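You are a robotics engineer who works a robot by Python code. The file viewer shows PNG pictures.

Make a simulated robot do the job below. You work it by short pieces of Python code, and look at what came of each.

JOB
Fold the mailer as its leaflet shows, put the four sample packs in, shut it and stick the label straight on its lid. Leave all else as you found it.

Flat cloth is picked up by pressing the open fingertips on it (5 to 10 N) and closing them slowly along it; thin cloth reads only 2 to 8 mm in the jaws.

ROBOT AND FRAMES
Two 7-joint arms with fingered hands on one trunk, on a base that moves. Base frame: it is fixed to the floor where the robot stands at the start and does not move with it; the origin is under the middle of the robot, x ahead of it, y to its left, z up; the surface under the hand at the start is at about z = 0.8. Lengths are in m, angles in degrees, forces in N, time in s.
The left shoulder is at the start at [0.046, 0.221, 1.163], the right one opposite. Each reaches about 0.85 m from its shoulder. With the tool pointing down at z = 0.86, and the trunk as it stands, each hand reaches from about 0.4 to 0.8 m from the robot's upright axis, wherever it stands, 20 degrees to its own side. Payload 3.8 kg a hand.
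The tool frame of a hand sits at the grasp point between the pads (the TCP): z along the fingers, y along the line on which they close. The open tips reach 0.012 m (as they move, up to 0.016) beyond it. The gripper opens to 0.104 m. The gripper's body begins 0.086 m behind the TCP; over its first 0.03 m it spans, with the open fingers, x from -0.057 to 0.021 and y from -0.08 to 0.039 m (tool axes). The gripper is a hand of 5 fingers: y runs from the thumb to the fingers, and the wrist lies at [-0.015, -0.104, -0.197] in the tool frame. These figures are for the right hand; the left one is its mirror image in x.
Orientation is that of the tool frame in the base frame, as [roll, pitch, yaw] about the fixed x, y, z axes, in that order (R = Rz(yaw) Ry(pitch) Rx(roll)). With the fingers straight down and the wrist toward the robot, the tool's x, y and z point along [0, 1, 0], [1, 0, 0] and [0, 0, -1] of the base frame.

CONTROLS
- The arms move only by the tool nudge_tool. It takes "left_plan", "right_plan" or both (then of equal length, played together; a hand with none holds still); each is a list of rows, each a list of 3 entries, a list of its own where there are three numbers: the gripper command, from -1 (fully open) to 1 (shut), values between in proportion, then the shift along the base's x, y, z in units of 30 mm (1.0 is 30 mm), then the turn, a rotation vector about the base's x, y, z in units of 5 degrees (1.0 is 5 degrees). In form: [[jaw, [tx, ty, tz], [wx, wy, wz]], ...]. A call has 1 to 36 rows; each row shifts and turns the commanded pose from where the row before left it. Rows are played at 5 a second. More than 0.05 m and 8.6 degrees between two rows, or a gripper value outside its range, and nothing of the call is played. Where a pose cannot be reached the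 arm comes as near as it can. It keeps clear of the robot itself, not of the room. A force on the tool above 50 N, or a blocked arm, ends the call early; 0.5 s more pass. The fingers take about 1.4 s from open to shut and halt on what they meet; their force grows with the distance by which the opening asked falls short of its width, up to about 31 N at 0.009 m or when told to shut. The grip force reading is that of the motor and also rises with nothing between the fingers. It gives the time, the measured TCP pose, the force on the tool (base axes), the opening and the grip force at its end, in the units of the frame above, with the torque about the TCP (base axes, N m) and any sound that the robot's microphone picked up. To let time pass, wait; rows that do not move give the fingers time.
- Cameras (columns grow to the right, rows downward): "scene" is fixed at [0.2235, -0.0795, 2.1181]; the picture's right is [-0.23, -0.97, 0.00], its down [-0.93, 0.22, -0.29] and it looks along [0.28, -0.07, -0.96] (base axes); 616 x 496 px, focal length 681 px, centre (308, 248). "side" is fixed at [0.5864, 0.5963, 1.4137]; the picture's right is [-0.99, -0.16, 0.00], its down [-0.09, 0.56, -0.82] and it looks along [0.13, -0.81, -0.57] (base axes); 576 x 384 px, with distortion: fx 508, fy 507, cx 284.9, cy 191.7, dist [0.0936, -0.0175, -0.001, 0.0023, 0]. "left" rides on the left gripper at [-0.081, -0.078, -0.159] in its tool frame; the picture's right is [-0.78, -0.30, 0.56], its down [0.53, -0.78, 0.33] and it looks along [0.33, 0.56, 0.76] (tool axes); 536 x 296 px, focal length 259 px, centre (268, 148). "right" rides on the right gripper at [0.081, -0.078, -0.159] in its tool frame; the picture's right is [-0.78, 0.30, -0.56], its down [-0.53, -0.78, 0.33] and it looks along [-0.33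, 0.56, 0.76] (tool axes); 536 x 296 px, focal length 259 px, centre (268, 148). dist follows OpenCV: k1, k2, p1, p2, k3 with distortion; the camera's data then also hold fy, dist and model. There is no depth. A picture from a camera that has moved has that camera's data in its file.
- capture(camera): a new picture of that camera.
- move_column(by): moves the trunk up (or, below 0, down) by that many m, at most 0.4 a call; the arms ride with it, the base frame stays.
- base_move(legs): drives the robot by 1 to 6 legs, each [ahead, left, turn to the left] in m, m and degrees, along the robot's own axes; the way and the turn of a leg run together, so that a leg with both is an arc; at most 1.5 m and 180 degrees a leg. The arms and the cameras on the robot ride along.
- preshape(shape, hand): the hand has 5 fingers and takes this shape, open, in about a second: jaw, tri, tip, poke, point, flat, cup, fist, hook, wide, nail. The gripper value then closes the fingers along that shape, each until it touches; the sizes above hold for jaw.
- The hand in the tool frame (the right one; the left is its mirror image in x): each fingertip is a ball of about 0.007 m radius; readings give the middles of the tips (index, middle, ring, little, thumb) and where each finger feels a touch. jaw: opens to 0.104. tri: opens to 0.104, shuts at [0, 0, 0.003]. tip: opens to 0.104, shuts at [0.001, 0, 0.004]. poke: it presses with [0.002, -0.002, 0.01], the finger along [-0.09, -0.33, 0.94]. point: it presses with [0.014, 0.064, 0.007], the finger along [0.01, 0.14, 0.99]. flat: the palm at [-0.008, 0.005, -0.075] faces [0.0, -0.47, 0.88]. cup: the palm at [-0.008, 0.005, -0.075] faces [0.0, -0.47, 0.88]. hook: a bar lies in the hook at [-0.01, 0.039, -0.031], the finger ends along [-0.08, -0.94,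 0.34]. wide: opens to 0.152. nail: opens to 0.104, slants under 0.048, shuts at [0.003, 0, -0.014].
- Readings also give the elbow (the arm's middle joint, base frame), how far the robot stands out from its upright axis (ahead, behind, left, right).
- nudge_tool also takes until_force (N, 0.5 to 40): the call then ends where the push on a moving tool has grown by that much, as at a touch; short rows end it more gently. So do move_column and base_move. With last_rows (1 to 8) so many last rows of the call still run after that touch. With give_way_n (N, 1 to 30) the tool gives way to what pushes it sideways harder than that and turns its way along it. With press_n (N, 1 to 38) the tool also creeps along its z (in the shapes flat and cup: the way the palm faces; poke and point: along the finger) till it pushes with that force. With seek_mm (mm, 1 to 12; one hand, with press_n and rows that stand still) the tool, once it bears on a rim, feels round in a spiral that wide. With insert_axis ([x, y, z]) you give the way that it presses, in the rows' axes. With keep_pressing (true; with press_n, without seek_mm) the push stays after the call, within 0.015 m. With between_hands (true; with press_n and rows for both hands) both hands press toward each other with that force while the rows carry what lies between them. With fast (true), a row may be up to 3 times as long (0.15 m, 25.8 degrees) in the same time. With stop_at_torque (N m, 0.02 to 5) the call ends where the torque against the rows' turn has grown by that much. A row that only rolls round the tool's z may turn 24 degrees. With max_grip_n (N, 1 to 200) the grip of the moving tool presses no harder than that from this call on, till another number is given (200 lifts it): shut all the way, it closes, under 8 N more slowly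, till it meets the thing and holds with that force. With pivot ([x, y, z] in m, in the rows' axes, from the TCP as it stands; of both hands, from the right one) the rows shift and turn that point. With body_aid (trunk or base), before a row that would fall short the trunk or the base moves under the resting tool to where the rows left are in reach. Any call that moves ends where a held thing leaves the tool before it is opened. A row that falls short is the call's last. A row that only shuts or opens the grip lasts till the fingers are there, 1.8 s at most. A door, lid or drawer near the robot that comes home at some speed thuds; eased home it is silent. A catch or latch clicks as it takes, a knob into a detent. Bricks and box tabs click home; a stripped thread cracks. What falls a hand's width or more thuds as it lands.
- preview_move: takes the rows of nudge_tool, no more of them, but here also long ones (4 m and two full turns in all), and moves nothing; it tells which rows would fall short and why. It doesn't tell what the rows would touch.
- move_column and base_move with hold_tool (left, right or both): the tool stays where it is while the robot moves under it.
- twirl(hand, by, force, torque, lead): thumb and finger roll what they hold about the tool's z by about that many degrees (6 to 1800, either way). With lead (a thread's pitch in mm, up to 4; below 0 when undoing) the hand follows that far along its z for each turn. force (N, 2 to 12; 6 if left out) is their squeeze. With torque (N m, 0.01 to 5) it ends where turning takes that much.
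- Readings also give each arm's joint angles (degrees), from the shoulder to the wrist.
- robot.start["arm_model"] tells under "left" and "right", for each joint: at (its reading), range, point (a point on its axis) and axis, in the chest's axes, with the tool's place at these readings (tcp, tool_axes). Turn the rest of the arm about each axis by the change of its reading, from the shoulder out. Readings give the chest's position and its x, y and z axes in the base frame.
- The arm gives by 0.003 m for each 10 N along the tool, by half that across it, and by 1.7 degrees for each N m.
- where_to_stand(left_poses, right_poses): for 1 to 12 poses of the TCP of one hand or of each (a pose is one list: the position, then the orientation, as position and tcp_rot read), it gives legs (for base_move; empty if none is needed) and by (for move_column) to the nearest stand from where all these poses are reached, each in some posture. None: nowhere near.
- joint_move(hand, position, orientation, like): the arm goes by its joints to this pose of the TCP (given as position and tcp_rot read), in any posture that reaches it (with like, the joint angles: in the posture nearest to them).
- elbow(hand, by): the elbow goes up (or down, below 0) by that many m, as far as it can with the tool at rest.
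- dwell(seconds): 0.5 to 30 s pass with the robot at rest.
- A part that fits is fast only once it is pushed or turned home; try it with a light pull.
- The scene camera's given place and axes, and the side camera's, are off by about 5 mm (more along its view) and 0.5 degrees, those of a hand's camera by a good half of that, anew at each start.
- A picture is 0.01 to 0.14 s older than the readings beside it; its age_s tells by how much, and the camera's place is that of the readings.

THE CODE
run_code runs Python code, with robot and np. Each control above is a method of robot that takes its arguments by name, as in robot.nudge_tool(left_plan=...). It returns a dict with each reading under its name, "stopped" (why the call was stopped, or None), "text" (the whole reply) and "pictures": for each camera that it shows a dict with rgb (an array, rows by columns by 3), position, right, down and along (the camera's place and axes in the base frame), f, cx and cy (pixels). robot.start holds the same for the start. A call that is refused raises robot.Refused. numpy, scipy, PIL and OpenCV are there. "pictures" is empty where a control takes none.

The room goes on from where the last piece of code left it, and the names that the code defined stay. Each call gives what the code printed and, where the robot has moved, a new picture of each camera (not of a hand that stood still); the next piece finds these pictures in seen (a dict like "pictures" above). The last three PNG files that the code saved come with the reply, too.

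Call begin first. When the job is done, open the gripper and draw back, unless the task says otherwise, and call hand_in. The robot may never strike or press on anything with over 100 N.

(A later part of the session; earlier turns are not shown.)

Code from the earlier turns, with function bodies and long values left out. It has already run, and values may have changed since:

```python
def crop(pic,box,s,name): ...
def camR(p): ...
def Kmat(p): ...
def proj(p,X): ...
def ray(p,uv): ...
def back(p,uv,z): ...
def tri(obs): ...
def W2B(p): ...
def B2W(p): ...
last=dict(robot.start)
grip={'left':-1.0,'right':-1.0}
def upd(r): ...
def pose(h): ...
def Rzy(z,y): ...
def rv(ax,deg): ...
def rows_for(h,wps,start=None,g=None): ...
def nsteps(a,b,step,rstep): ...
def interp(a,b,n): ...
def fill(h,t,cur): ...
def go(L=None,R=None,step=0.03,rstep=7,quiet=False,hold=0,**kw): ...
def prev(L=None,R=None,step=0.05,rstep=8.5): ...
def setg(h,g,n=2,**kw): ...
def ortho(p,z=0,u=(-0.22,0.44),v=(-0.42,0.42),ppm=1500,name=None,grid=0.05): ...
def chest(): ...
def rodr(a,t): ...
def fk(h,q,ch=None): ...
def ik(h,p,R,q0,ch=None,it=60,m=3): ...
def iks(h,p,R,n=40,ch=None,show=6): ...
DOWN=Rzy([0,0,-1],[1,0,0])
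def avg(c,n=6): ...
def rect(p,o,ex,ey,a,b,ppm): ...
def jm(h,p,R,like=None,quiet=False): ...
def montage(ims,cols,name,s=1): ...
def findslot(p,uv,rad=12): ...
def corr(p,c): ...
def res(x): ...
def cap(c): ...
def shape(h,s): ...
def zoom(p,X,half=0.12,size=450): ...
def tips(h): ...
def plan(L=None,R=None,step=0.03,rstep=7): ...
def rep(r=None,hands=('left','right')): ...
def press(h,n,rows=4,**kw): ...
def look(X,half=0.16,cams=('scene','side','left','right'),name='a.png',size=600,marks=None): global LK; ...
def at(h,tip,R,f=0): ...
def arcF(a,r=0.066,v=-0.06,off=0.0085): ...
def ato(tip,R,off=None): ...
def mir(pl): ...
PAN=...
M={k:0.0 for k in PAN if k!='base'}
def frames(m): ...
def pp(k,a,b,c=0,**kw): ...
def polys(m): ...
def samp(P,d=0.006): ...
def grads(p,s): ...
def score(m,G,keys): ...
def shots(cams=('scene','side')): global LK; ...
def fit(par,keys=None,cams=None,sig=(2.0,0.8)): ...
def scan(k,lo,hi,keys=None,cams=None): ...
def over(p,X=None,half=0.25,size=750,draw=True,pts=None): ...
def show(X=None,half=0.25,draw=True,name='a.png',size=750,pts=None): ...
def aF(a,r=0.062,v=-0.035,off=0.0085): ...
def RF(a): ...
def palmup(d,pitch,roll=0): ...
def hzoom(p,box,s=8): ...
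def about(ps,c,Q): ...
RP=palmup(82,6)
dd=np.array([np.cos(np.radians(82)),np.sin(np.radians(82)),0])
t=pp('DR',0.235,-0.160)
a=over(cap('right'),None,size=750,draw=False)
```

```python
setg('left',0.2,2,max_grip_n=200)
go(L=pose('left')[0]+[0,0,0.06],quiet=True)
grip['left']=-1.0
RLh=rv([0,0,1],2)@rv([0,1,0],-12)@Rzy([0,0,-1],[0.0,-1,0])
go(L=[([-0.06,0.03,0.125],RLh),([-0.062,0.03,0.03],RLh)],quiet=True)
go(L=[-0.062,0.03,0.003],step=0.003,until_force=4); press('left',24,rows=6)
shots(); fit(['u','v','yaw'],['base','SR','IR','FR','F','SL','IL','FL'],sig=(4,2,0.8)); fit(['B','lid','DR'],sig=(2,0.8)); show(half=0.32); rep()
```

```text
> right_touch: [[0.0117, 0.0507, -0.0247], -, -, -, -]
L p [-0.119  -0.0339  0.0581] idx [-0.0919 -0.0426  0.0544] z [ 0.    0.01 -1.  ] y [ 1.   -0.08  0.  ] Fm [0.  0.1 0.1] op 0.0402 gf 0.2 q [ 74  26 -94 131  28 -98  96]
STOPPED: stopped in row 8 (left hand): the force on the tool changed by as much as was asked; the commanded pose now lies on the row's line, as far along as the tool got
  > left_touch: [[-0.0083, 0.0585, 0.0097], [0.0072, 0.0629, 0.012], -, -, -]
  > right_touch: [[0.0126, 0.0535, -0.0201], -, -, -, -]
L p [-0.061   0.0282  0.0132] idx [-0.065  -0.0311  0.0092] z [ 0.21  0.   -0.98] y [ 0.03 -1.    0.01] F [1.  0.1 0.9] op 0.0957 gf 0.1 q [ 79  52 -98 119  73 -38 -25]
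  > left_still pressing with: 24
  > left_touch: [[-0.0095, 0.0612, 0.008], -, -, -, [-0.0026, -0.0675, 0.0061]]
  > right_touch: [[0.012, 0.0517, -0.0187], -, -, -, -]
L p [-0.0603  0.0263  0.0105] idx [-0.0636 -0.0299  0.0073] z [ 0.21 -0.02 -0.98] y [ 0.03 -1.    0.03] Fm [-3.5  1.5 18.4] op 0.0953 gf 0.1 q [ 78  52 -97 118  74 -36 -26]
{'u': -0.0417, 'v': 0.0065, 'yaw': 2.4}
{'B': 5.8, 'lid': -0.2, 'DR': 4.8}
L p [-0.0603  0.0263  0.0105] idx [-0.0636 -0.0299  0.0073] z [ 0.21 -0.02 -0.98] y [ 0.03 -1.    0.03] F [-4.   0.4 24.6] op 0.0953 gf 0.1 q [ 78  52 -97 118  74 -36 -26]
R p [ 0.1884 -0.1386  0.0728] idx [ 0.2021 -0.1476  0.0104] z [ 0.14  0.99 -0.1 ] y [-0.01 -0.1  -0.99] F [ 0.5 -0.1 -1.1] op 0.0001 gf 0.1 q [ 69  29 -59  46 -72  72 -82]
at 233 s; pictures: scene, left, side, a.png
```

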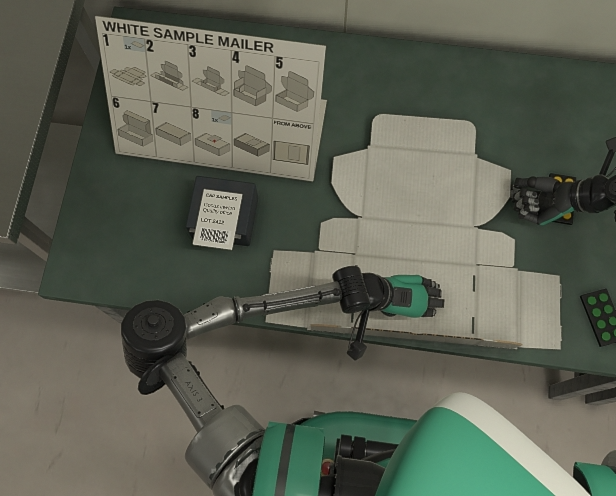

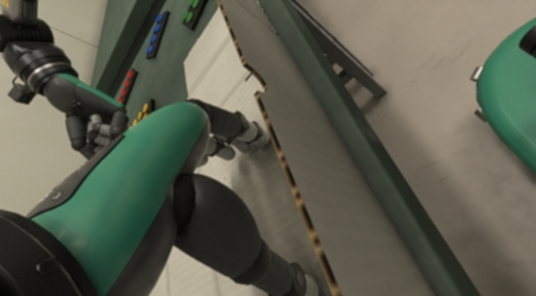

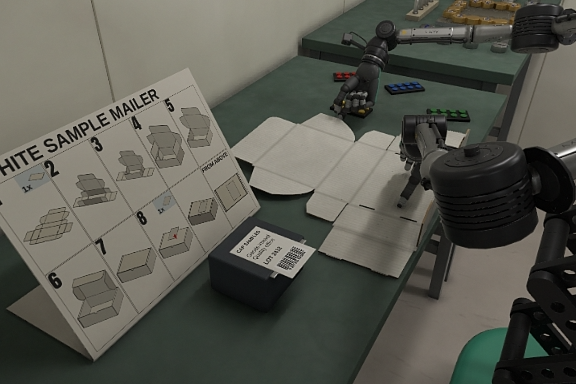

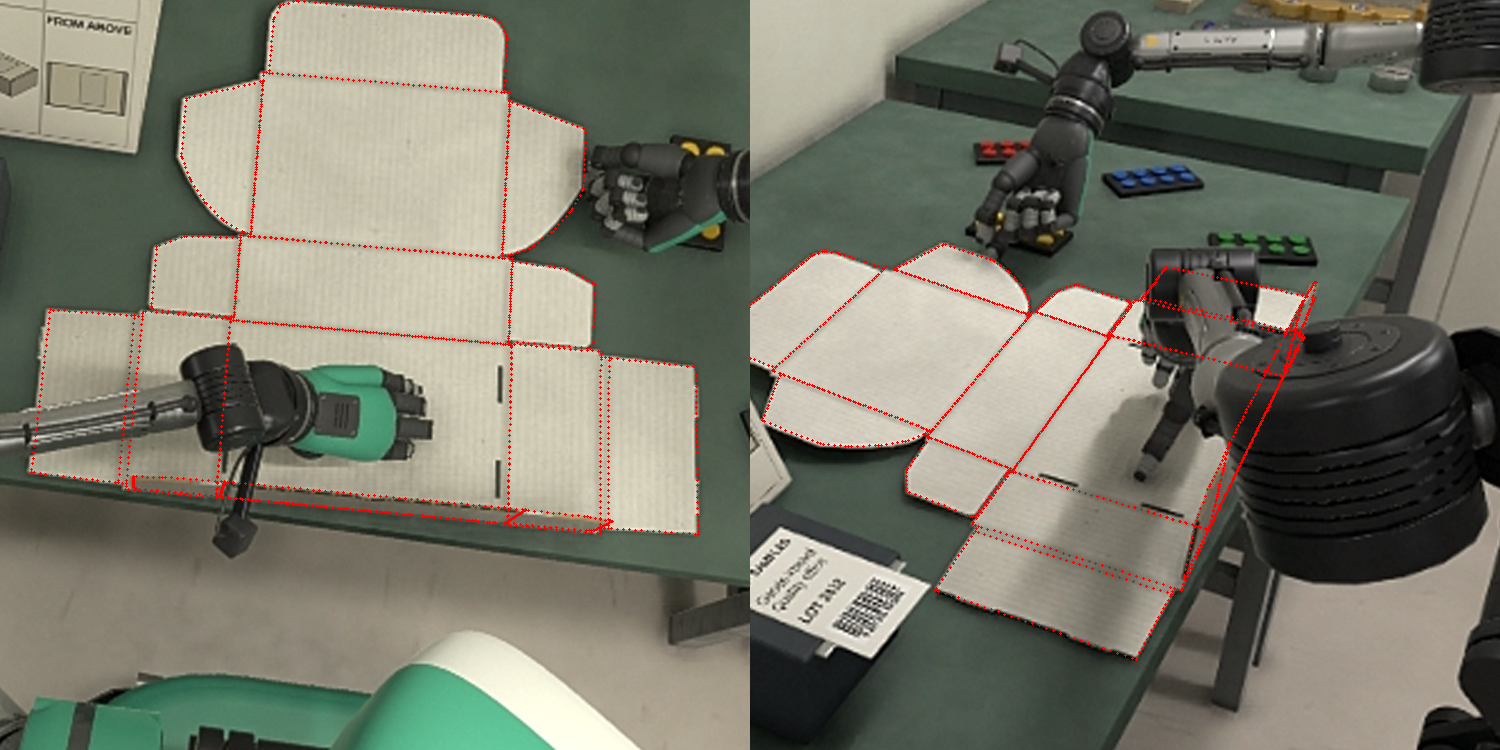

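```python
OFF=np.array(last['right_fingertips'][0])
def aB(b,a=0.235,v=-0.158): return pp('DR',a,v,-0.0085,B=b,lid=min(17,0.5*b),DR=min(15,0.5*b))
def RB(b): return rv([0,0,1],M['yaw'])@rv([0,1,0],-min(45,0.6*max(0,b-8)))@palmup(min(90,80+0.3*b),4)
print(aB(5),tips('right')[0])
path=[ato(aB(b),RB(b)) for b in np.arange(7.5,46,2.5)]
prev(R=path); go(R=path,hold=3)
shots(); M.update(B=45,lid=15,DR=15)
fit(['u','v','yaw'],['base','SR','IR','FR','F','SL','IL','FL'],sig=(2,0.8)); scan('B',25,60,['B','BL','BR']); scan('lid',-5,35,['lid','T','DL']); scan('DR',-5,40); show(half=0.32)
```

```text
[ 0.1995 -0.1419  0.0135] [ 0.2021 -0.1476  0.0104]
every row is in reach
right fingertips at the last pose, as now bent (base frame): [[0.58, -0.544, 0.928], [0.516, -0.577, 0.987], [0.5, -0.578, 0.984], [0.488, -0.577, 0.98], [0.564, -0.565, 0.96]]
  > left_still pressing with: 24
  > left_touch: [[-0.0104, 0.0618, 0.0086], -, -, -, [-0.0039, -0.067, 0.007]]
  > right_touch: [[0.0119, 0.0575, 0.0026], -, -, -, -]
R p [ 0.0944 -0.1399  0.1812] idx [ 0.1308 -0.1427  0.1299] z [-0.01  1.   -0.07] y [ 0.38 -0.06 -0.92] Fm [ 1.3  0.1 -1.7] op 0.096 gf 0.2 q [ 59  55 -51  91 -70  61 -83]
{'u': -0.0423, 'v': 0.0062, 'yaw': 2.4}
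B 47.0
lid 7.0
DR 23.0
at 239 s; pictures: scene, right, left, side, a.png
```

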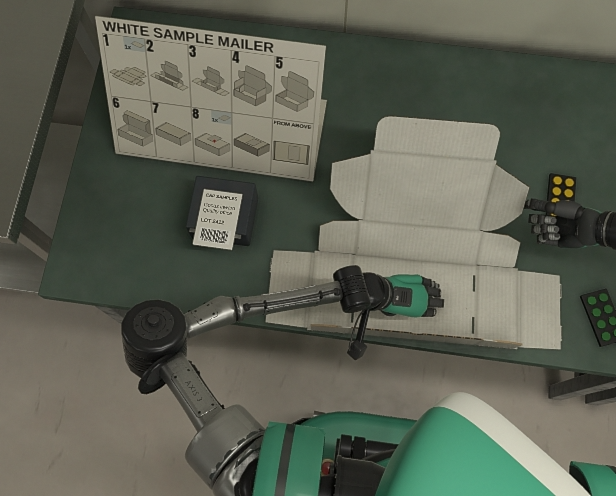

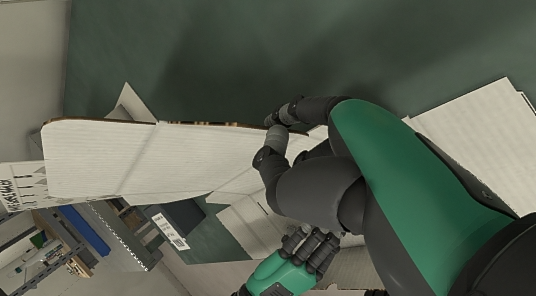

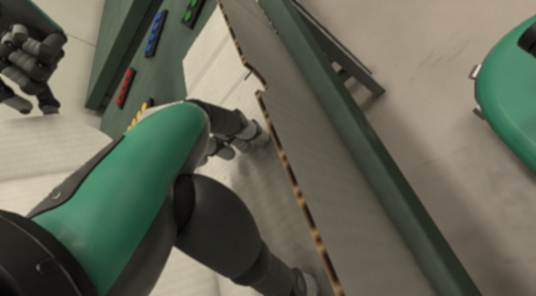

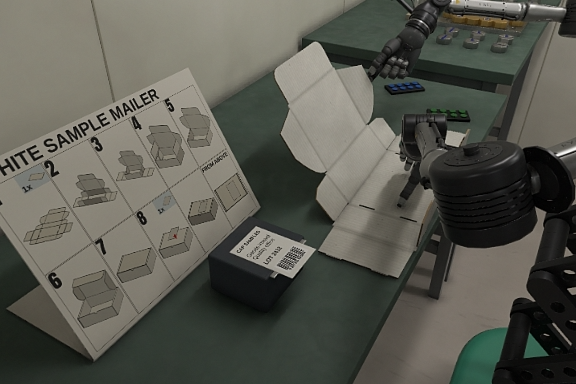

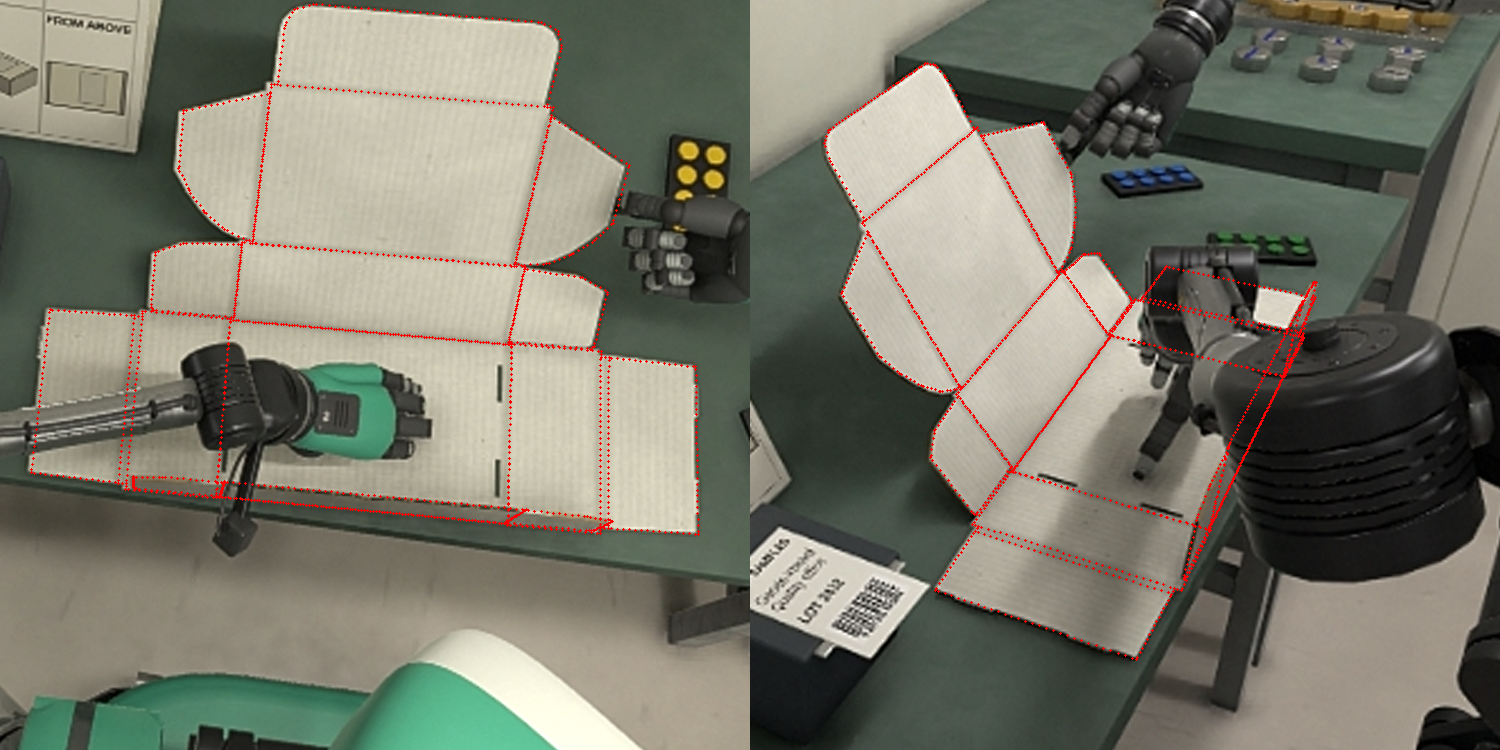

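```python
def aB(b,a=0.235,v=-0.156): return pp('DR',a,v,-0.0085,B=b,lid=np.interp(b,[47,90],[7,11]),DR=22)
path=[ato(aB(b),RB(b)) for b in np.arange(50,98,2.5)]
prev(R=path); go(R=path,hold=3)
shots(); M.update(B=97,lid=11,DR=22)
fit(['u','v','yaw'],['base','SR','IR','FR','F','SL','IL','FL'],sig=(2,0.8)); scan('B',80,115,['B','BL','BR']); scan('lid',-5,35,['lid','T','DL']); scan('DR',-5,40); show([0,0,0.1],half=0.3)
```

```text
every row is in reach
right fingertips at the last pose, as now bent (base frame): [[0.456, -0.5, 0.95], [0.374, -0.528, 0.986], [0.36, -0.53, 0.978], [0.35, -0.53, 0.969], [0.428, -0.518, 0.977]]
  > left_still pressing with: 24
  > left_touch: [[-0.0092, 0.0611, 0.0082], -, -, -, [-0.0028, -0.0671, 0.0074]]
  > right_touch: [[0.009, 0.0584, 0.0035], -, -, -, -]
R p [-0.053  -0.1471  0.1845] idx [-0.0005 -0.1487  0.1504] z [ 0.01  1.   -0.05] y [ 0.71 -0.04 -0.71] Fm [ 1.  -0.4 -0.2] op 0.096 gf 0.1 q [  30   91  -44  130  -49   21 -114]
{'u': -0.0416, 'v': 0.0068, 'yaw': 2.3}
B 110.0
lid -3.0
DR 5.0
at 246 s; pictures: scene, right, side, a.png
```

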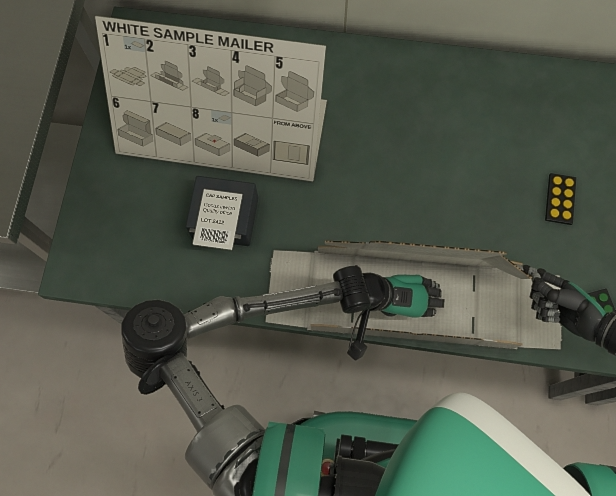

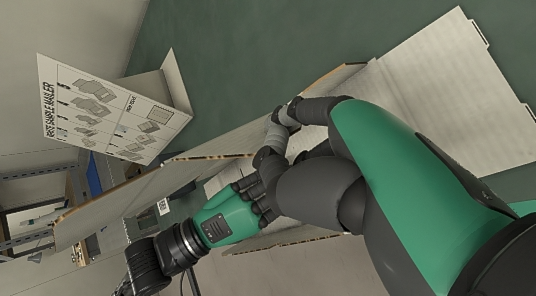

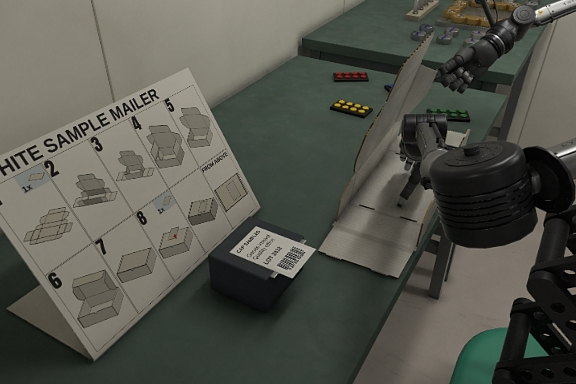

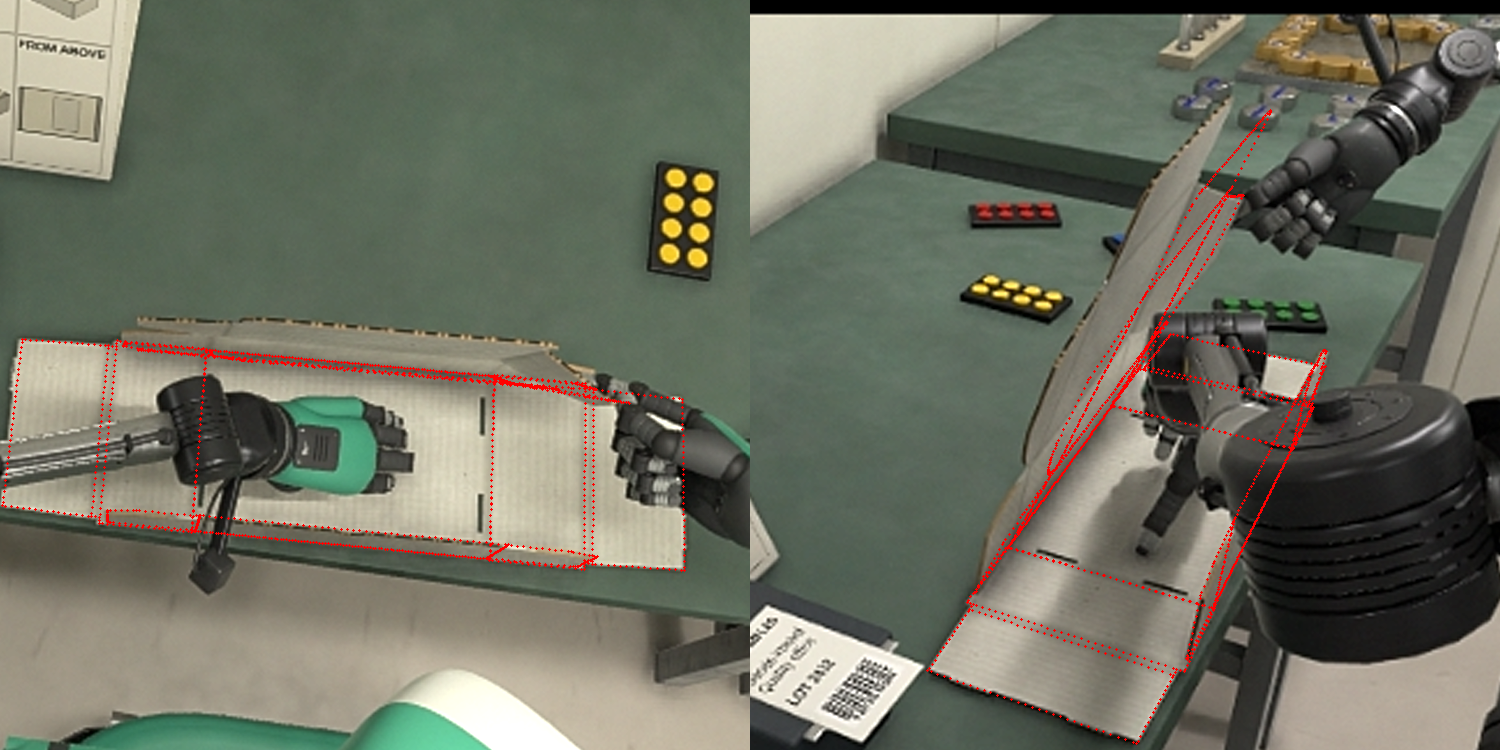

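```python
BASEK=['base','SR','IR','FR','F','SL','IL','FL']
shots(('scene','side','right')); M.update(B=97,lid=8,DR=22); fit(['B','lid','DR'],['B','BL','BR','lid','T','DL','DR'],sig=(2,0.8))
def aB2(b,k,a=0.235,v=-0.156): return pp('DR',a,v,-0.0085,B=b,lid=k*9,DR=k*22)
path=[ato(aB2(97-40*s,1-s),RB(97-40*s)) for s in np.arange(0.1,1.01,0.1)]
go(R=path,hold=3)
shots(('scene','side')); M.update(B=62,lid=0,DR=0); fit(['B','lid','DR'],['B','BL','BR','lid','T','DL','DR'],sig=(4,2,0.8)); show([0,0,0.1],half=0.3)
grip['left']=-0.35
go(L=[pose('left')[0]+[0,0,0.02]],quiet=True)
RLh2=rv([0,0,1],2)@rv([0,1,0],-5)@Rzy([0,0,-1],[0.0,-1,0])
t=pp('base',-0.02,0.225); print(t)
go(L=[(t+[0,-0.1,0.04],RLh2),(t+[0,0,0.03],RLh2)],quiet=True)
go(L=t+[0,0,0.0],step=0.003,until_force=4); press('left',30,rows=6); print(tips('left'),B2W(last['left_elbow']))
```

```text
{'B': 95.3, 'lid': 9.5, 'DR': 29.0}
  > left_still pressing with: 24
  > left_touch: [[-0.0086, 0.0607, 0.0081], -, -, -, [-0.0043, -0.0673, 0.0074]]
R p [ 0.0897 -0.1375  0.1754] idx [ 0.1326 -0.1401  0.1272] z [-0.01  1.   -0.06] y [ 0.49 -0.05 -0.87] Fm [ 0.  -0.1  0. ] op 0.0001 gf 0.0 q [ 54  56 -47  94 -72  56 -88]
{'B': 53.8, 'lid': 2.4, 'DR': 14.4}
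[-0.0705  0.2309  0.003 ]
STOPPED: stopped in row 8 (left hand): the force on the tool changed by as much as was asked; the commanded pose now lies on the row's line, as far along as the tool got
  > left_touch: [[-0.0099, 0.0441, 0.0111], -, -, -, -]
L p [-0.0696  0.2302  0.0148] idx [-0.0741  0.1886  0.0103] z [ 0.09 -0.   -1.  ] y [ 0.03 -1.    0.  ] F [-1.2  0.6  0.4] op 0.0712 gf 0.0 q [ 73  79 -89 113 112 -49 -73]
  > left_still pressing with: 30
  > left_touch: [[-0.0098, 0.0447, 0.0109], -, -, -, [-0.0037, -0.05, 0.0113]]
L p [-0.0696  0.2279  0.014 ] idx [-0.0738  0.1868  0.0107] z [ 0.09 -0.01 -1.  ] y [ 0.03 -1.    0.01] Fm [-4.4  3.1 23.8] op 0.0679 gf 0.1 q [ 72  79 -89 112 113 -49 -74]
[[-0.0738  0.1868  0.0107]
 [-0.0569  0.186   0.0121]
 [-0.0402  0.1856  0.0167]
 [-0.0268  0.1842  0.0315]
 [-0.0698  0.273   0.0108]] [-0.3413  0.4873  0.3233]
at 259 s; pictures: scene, right, left, side, a.png
```

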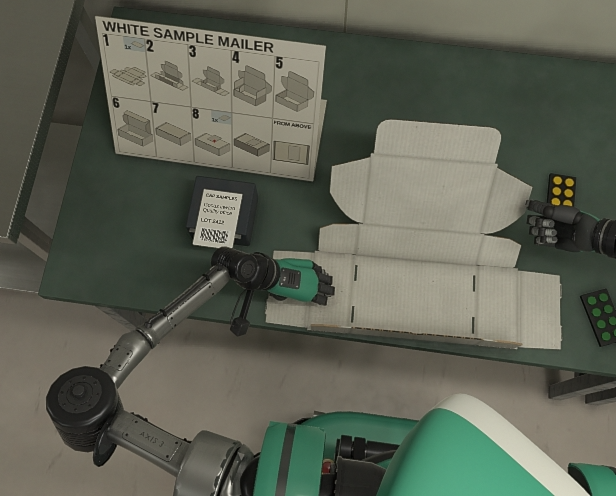

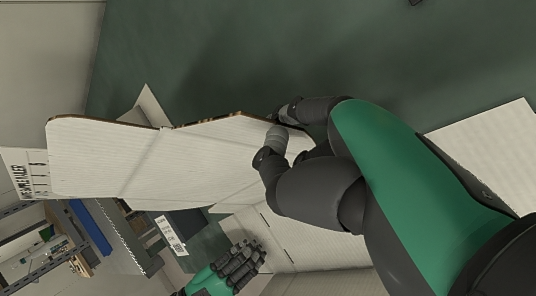

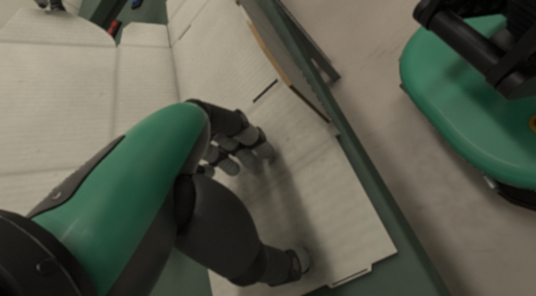

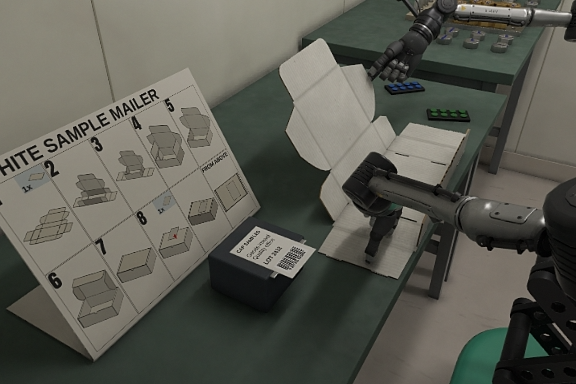

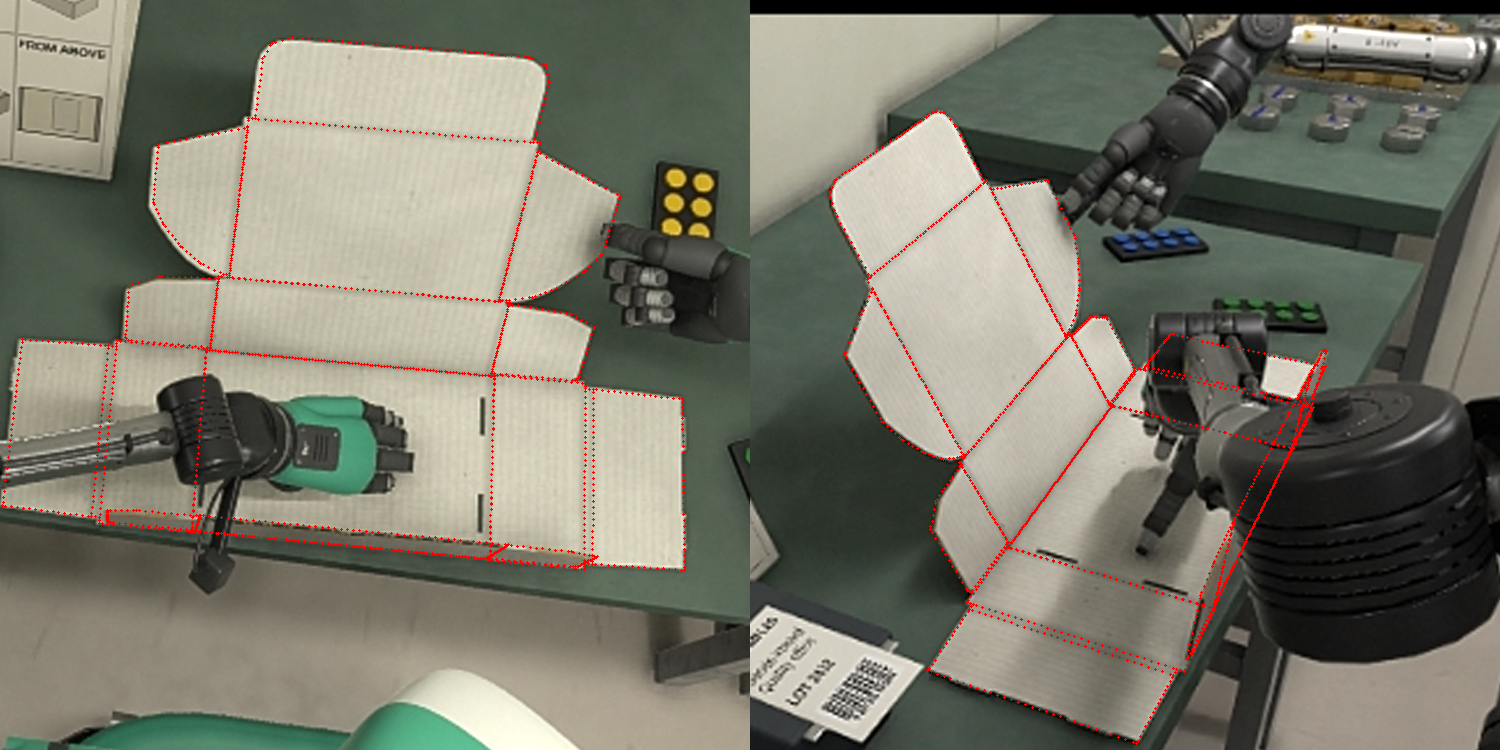

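```python
shots(); fit(['u','v','yaw'],BASEK); fit(['B','lid','DR'],['B','BL','BR','lid','T','DL','DR'],sig=(2,0.8))
def aB3(b,a=0.235,v=-0.153): 
    k=np.clip((b-54)/41,0,1); return pp('DR',a,v,-0.0085,B=b,lid=2+k*8+max(0,b-95)*0.1,DR=14+k*15)
def RB(b): return rv([0,0,1],M['yaw'])@rv([0,1,0],-27)@palmup(90,4)
path=[ato(aB3(b),RB(b)) for b in np.arange(54,112,3)]
prev(R=path); go(R=path,hold=2)
shots(); M.update(B=110,lid=11,DR=29); fit(['u','v','yaw'],BASEK); fit(['B','lid','DR'],['B','BL','BR','lid','T','DL','DR'],sig=(2,0.8)); show([-0.04,0,0.1],half=0.3)
```

```text
{'u': -0.0418, 'v': 0.0094, 'yaw': 2.4}
{'B': 54.2, 'lid': 1.7, 'DR': 14.1}
every row is in reach
right fingertips at the last pose, as now bent (base frame): [[0.422, -0.481, 0.934], [0.353, -0.512, 0.989], [0.337, -0.513, 0.986], [0.326, -0.512, 0.98], [0.403, -0.5, 0.966]]
  > left_still pressing with: 30
  > left_touch: [[-0.0095, 0.0468, 0.0102], -, -, -, [-0.0036, -0.0489, 0.0104]]
  > right_touch: [[0.0211, 0.0633, -0.0014], -, -, -, [0.0227, 0.0329, -0.022]]
R p [-0.076  -0.1418  0.1849] idx [-0.0213 -0.1469  0.1406] z [ 0.01  1.   -0.07] y [ 0.49 -0.06 -0.87] Fm [ 4.1 -4.4  5.6] op 0.0001 gf 0.1 q [ 36  92 -45 133 -59  32 -88]
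{'u': -0.0373, 'v': 0.0076, 'yaw': 3.1}
{'B': 106.9, 'lid': 13.4, 'DR': 25.6}
at 264 s; pictures: scene, right, left, side, a.png
```

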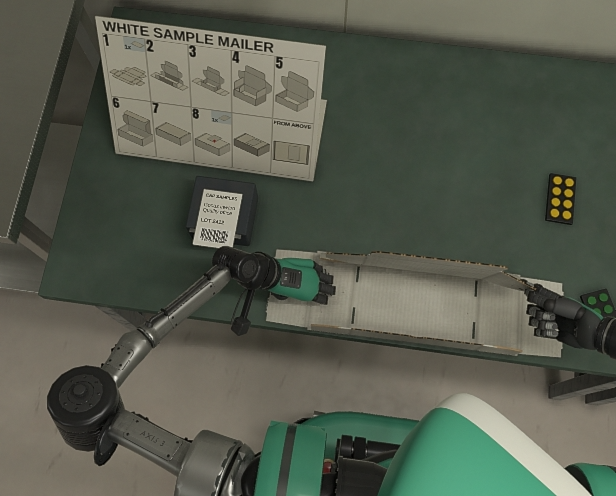

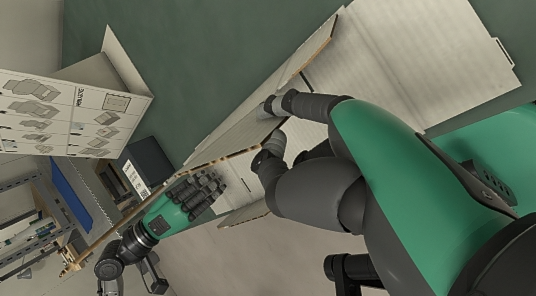

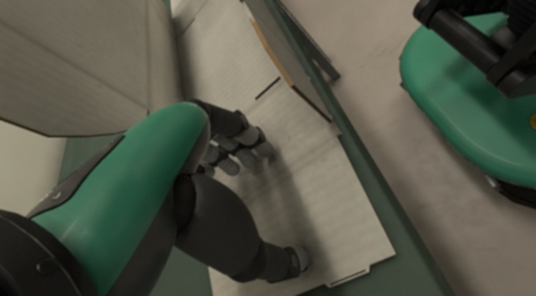

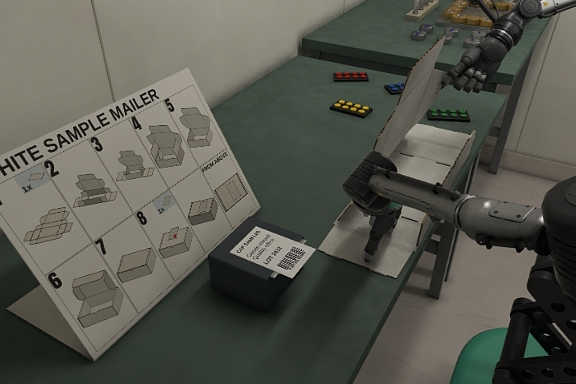

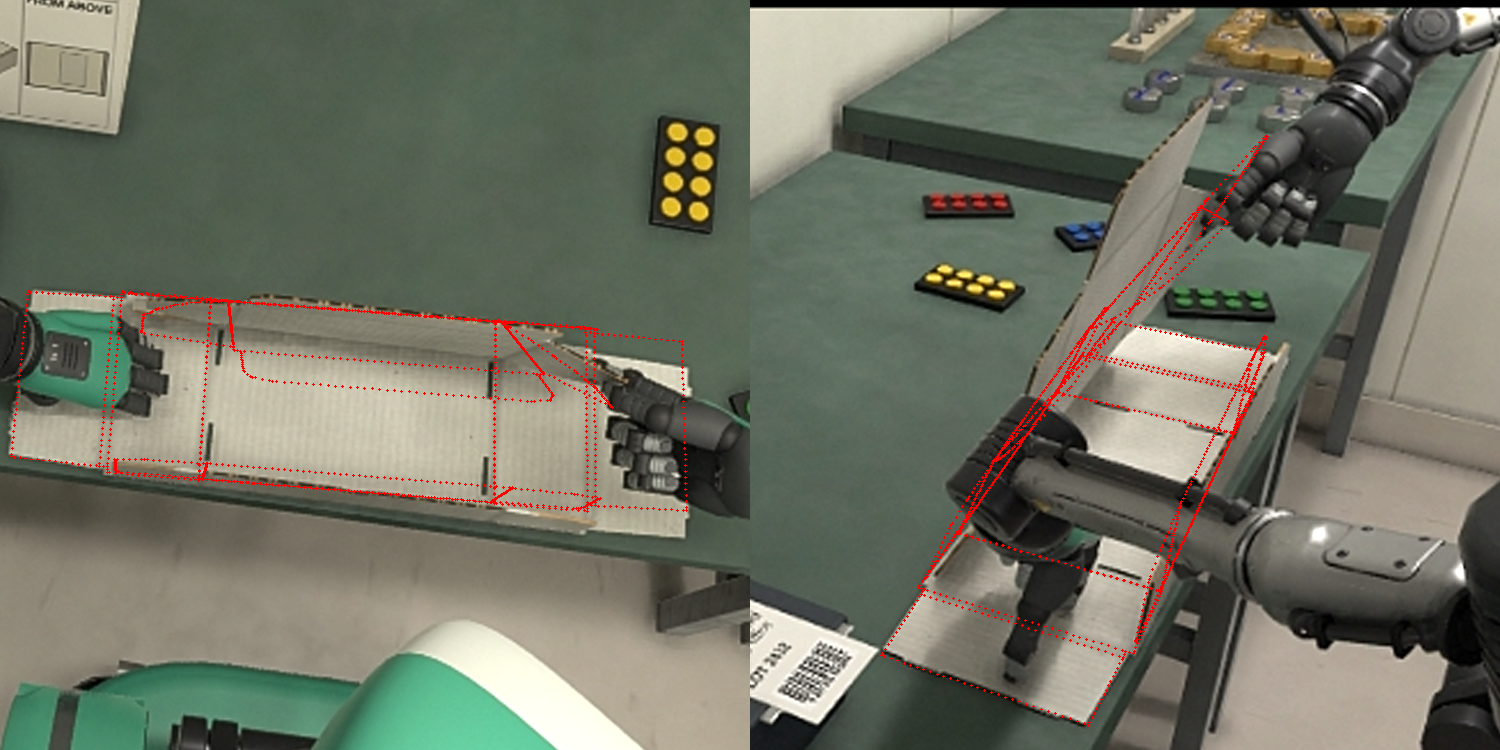

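```python
go(R=pose('right')[0]+[0.003,-0.009,0.004],step=0.003,hold=3)
def msfit(rng,keys=None,n=300,top=4,cams=None):
    keys=keys or list(PAN); par=list(rng); G=[(LK[c],grads(LK[c],2.0)) for c in (cams or LK)]; G2=[(LK[c],grads(LK[c],0.8)) for c in (cams or LK)]
    rs=np.random.RandomState(1); C=[{k:rs.uniform(*rng[k]) for k in par} for i in range(n)]
    C.sort(key=lambda c:-score({**M,**c},G,keys)); out=[]
    import io,contextlib
    for c in C[:top]:
        M.update(c)
        with contextlib.redirect_stdout(io.StringIO()): fit(par,keys,cams,sig=(1.5,0.8))
        out.append((score(M,G2,keys),{k:round(M[k],4 if k in('u','v','z') else 1) for k in par}))
    out.sort(key=lambda o:-o[0]); M.update(out[0][1]); print([(round(s,1),c) for s,c in out[:3]])
LIDK=['B','BL','BR','lid','T','DL','DR']
shots(('scene','side','right','left')); msfit(dict(u=(-0.06,-0.035),v=(0,0.02),yaw=(-3,4)),BASEK); msfit(dict(B=(90,115),lid=(0,20),DR=(15,45)),LIDK); show([-0.04,0,0.1],half=0.3)
```

```text
> left_still pressing with: 30
  > left_touch: [[-0.0109, 0.0466, 0.011], -, -, -, [-0.004, -0.0479, 0.0115]]
  > right_touch: [[0.0205, 0.0611, 0.0001], -, -, -, [0.0237, 0.0336, -0.0202]]
R p [-0.0735 -0.1464  0.189 ] idx [-0.0237 -0.1511  0.1462] z [-0.    1.   -0.07] y [ 0.48 -0.06 -0.87] Fm [4.7 2.3 2. ] op 0.0001 gf 0.1 q [ 37  92 -45 132 -56  34 -91]
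[(np.float64(445.1), {'u': -0.0568, 'v': 0.0023, 'yaw': -1.6}), (np.float64(445.1), {'u': -0.0568, 'v': 0.0023, 'yaw': -1.6}), (np.float64(445.1), {'u': -0.0568, 'v': 0.0023, 'yaw': -1.6})]
[(np.float64(274.1), {'B': 100.1, 'lid': 1.1, 'DR': 17.2}), (np.float64(268.5), {'B': 100.2, 'lid': 0.6, 'DR': 34.9}), (np.float64(268.4), {'B': 100.2, 'lid': 0.8, 'DR': 34.5})]
at 266 s; pictures: scene, right, side, a.png
```

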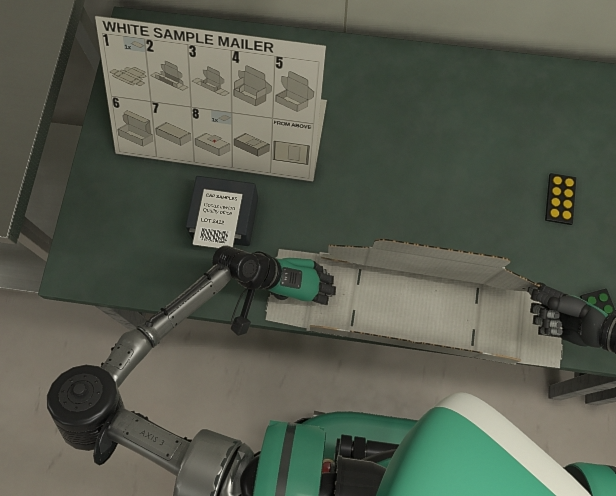

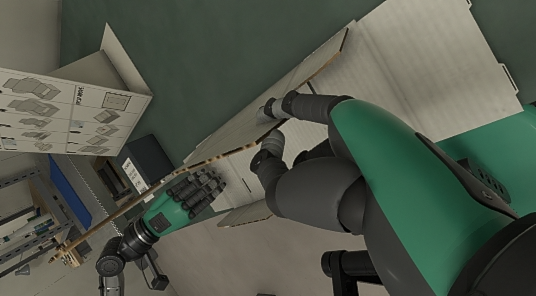

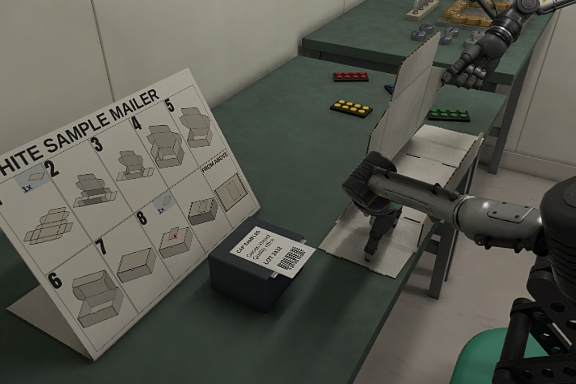

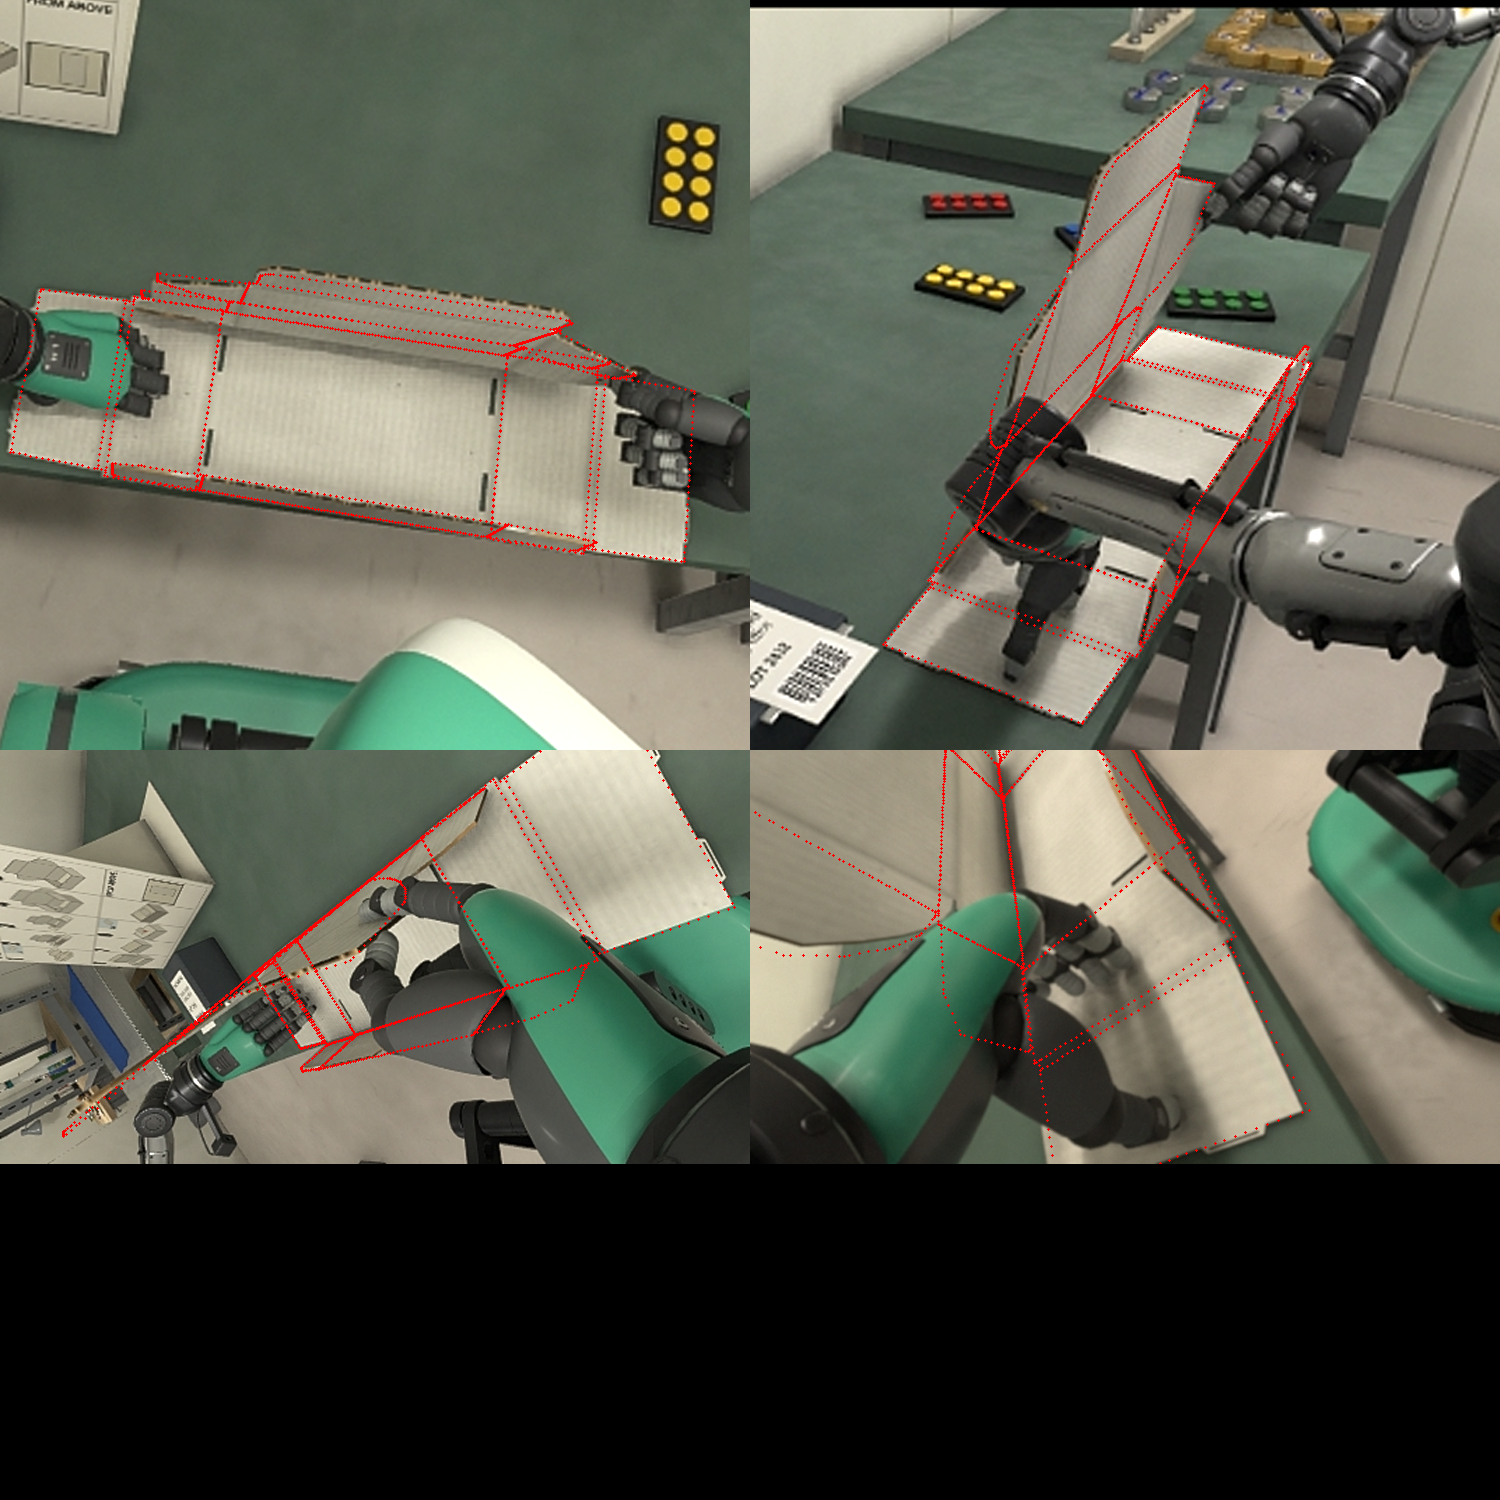

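```python
t=tips('right')[0]; R=pose('right')[1]; OFF=np.array(last['right_fingertips'][0]); c=pp('base',0.079,0)
path=[]
for s in np.arange(1,9)/8:
    path.append(ato(rv([0,1,0],28*s)@(t-c)+c+[0,0.004*s,0],rv([0,1,0],-28*min(1,2*s))@R))
go(R=path,hold=2)
shots(('scene','right')); show([-0.04,0,0.1],half=0.3,draw=False)
```

```text
> left_still pressing with: 30
  > left_touch: [[-0.0104, 0.046, 0.0106], -, -, -, [-0.0035, -0.0484, 0.01]]
  > right_touch: [[0.009, 0.0463, -0.031], -, -, -, [0.0254, 0.0422, -0.0297]]
R p [-0.0165 -0.1463  0.1649] idx [ 0.0349 -0.147   0.1413] z [ 0.02  1.   -0.07] y [ 0.83 -0.06 -0.55] Fm [ 2.9 -3.5  6. ] op 0.0961 gf 0.1 q [  38   83  -54  124  -50   16 -127]
at 269 s; pictures: scene, right, side, a.png
```

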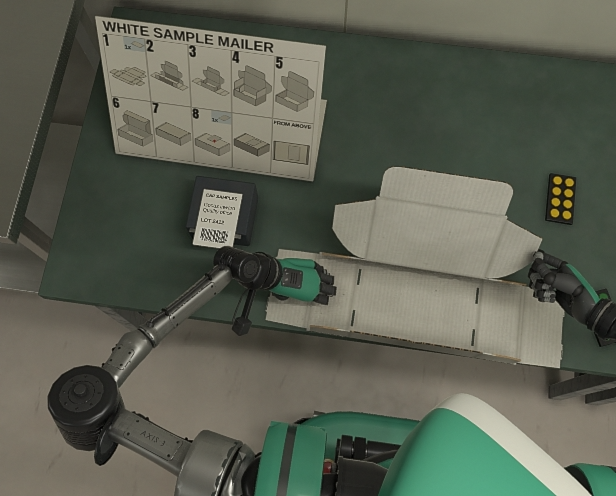

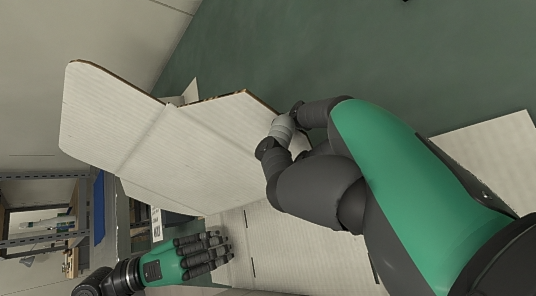

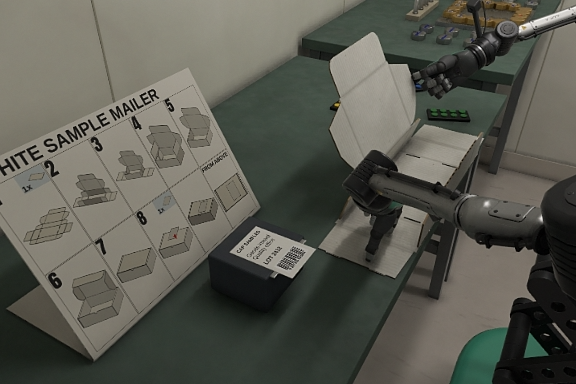

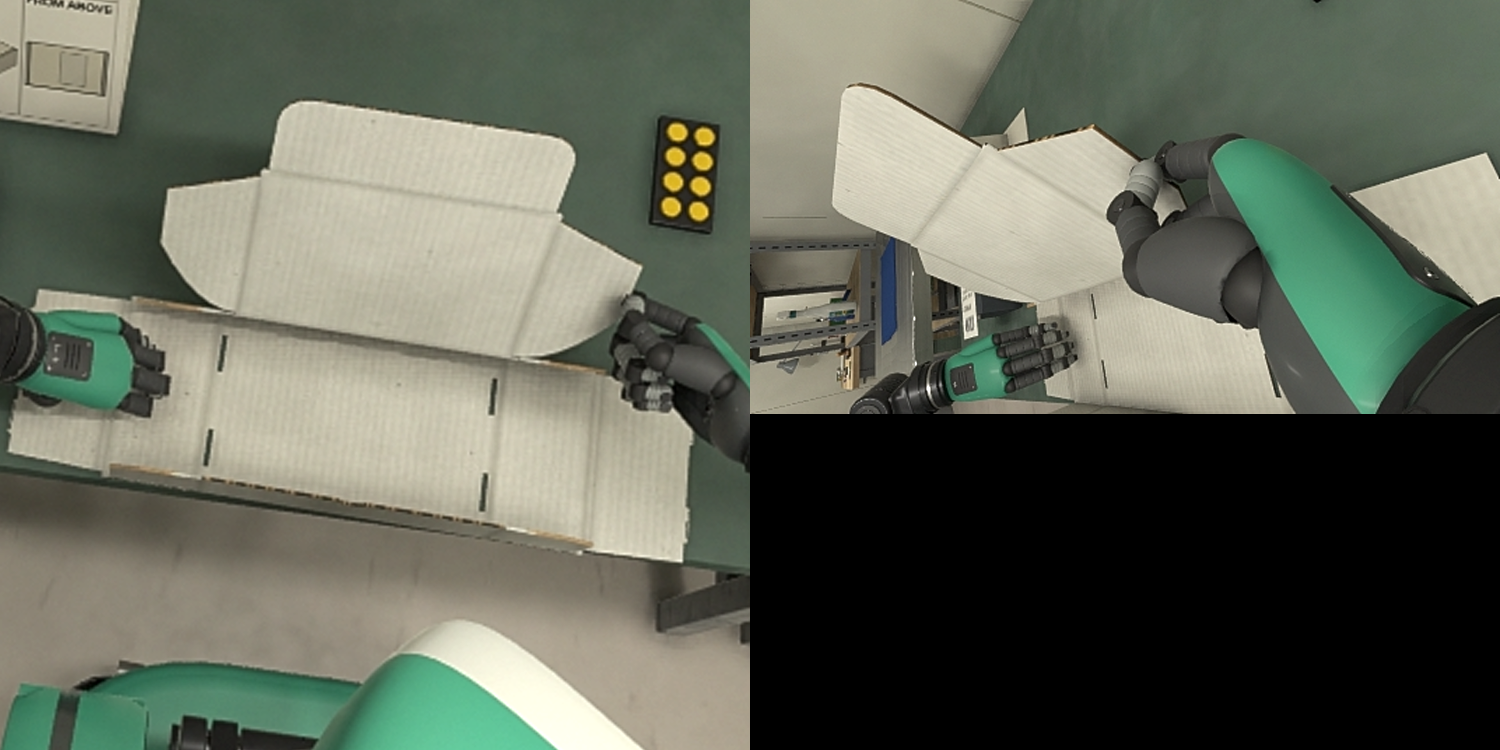

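```python
go(R=pose('right')[0]+[0.004,-0.008,0.008],step=0.003,hold=2)
go(R=pose('right')[0]+[0.012,-0.03,0.012],step=0.004,until_force=5,hold=2)
shots(('scene','side')); msfit(dict(u=(-0.07,-0.035),v=(-0.01,0.02),yaw=(-4,4)),BASEK); msfit(dict(B=(55,100),lid=(-25,10),DR=(0,45)),LIDK); show([-0.04,0,0.1],half=0.3)
```

```text
> left_still pressing with: 30
  > left_touch: [[-0.0103, 0.046, 0.0113], -, -, -, [-0.0037, -0.0494, 0.0109]]
R p [-0.015  -0.1519  0.1728] idx [ 0.0443 -0.1546  0.1477] z [ 0.02  1.   -0.06] y [ 0.82 -0.05 -0.57] Fm [ 0.2 -0.2 -0.1] op 0.0961 gf 0.0 q [  39   83  -53  123  -48   18 -127]
  > left_still pressing with: 30
  > left_touch: [[-0.0098, 0.0453, 0.0105], -, -, -, [-0.0037, -0.0491, 0.011]]
R p [-0.0013 -0.1818  0.1849] idx [ 0.0572 -0.1843  0.1605] z [ 0.02  1.   -0.06] y [ 0.82 -0.05 -0.57] Fm [-0.   0.1 -0.2] op 0.0 gf 0.0 q [  37   86  -49  119  -38   23 -134]
[(np.float64(300.1), {'u': -0.0578, 'v': 0.0021, 'yaw': -1.5}), (np.float64(300.0), {'u': -0.0578, 'v': 0.0021, 'yaw': -1.5}), (np.float64(300.0), {'u': -0.0578, 'v': 0.0021, 'yaw': -1.5})]
[(np.float64(250.5), {'B': 81.8, 'lid': -20.9, 'DR': 16.3}), (np.float64(250.5), {'B': 81.8, 'lid': -20.9, 'DR': 16.3}), (np.float64(250.5), {'B': 81.8, 'lid': -20.9, 'DR': 16.3})]
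at 274 s; pictures: scene, right, side, a.png
```

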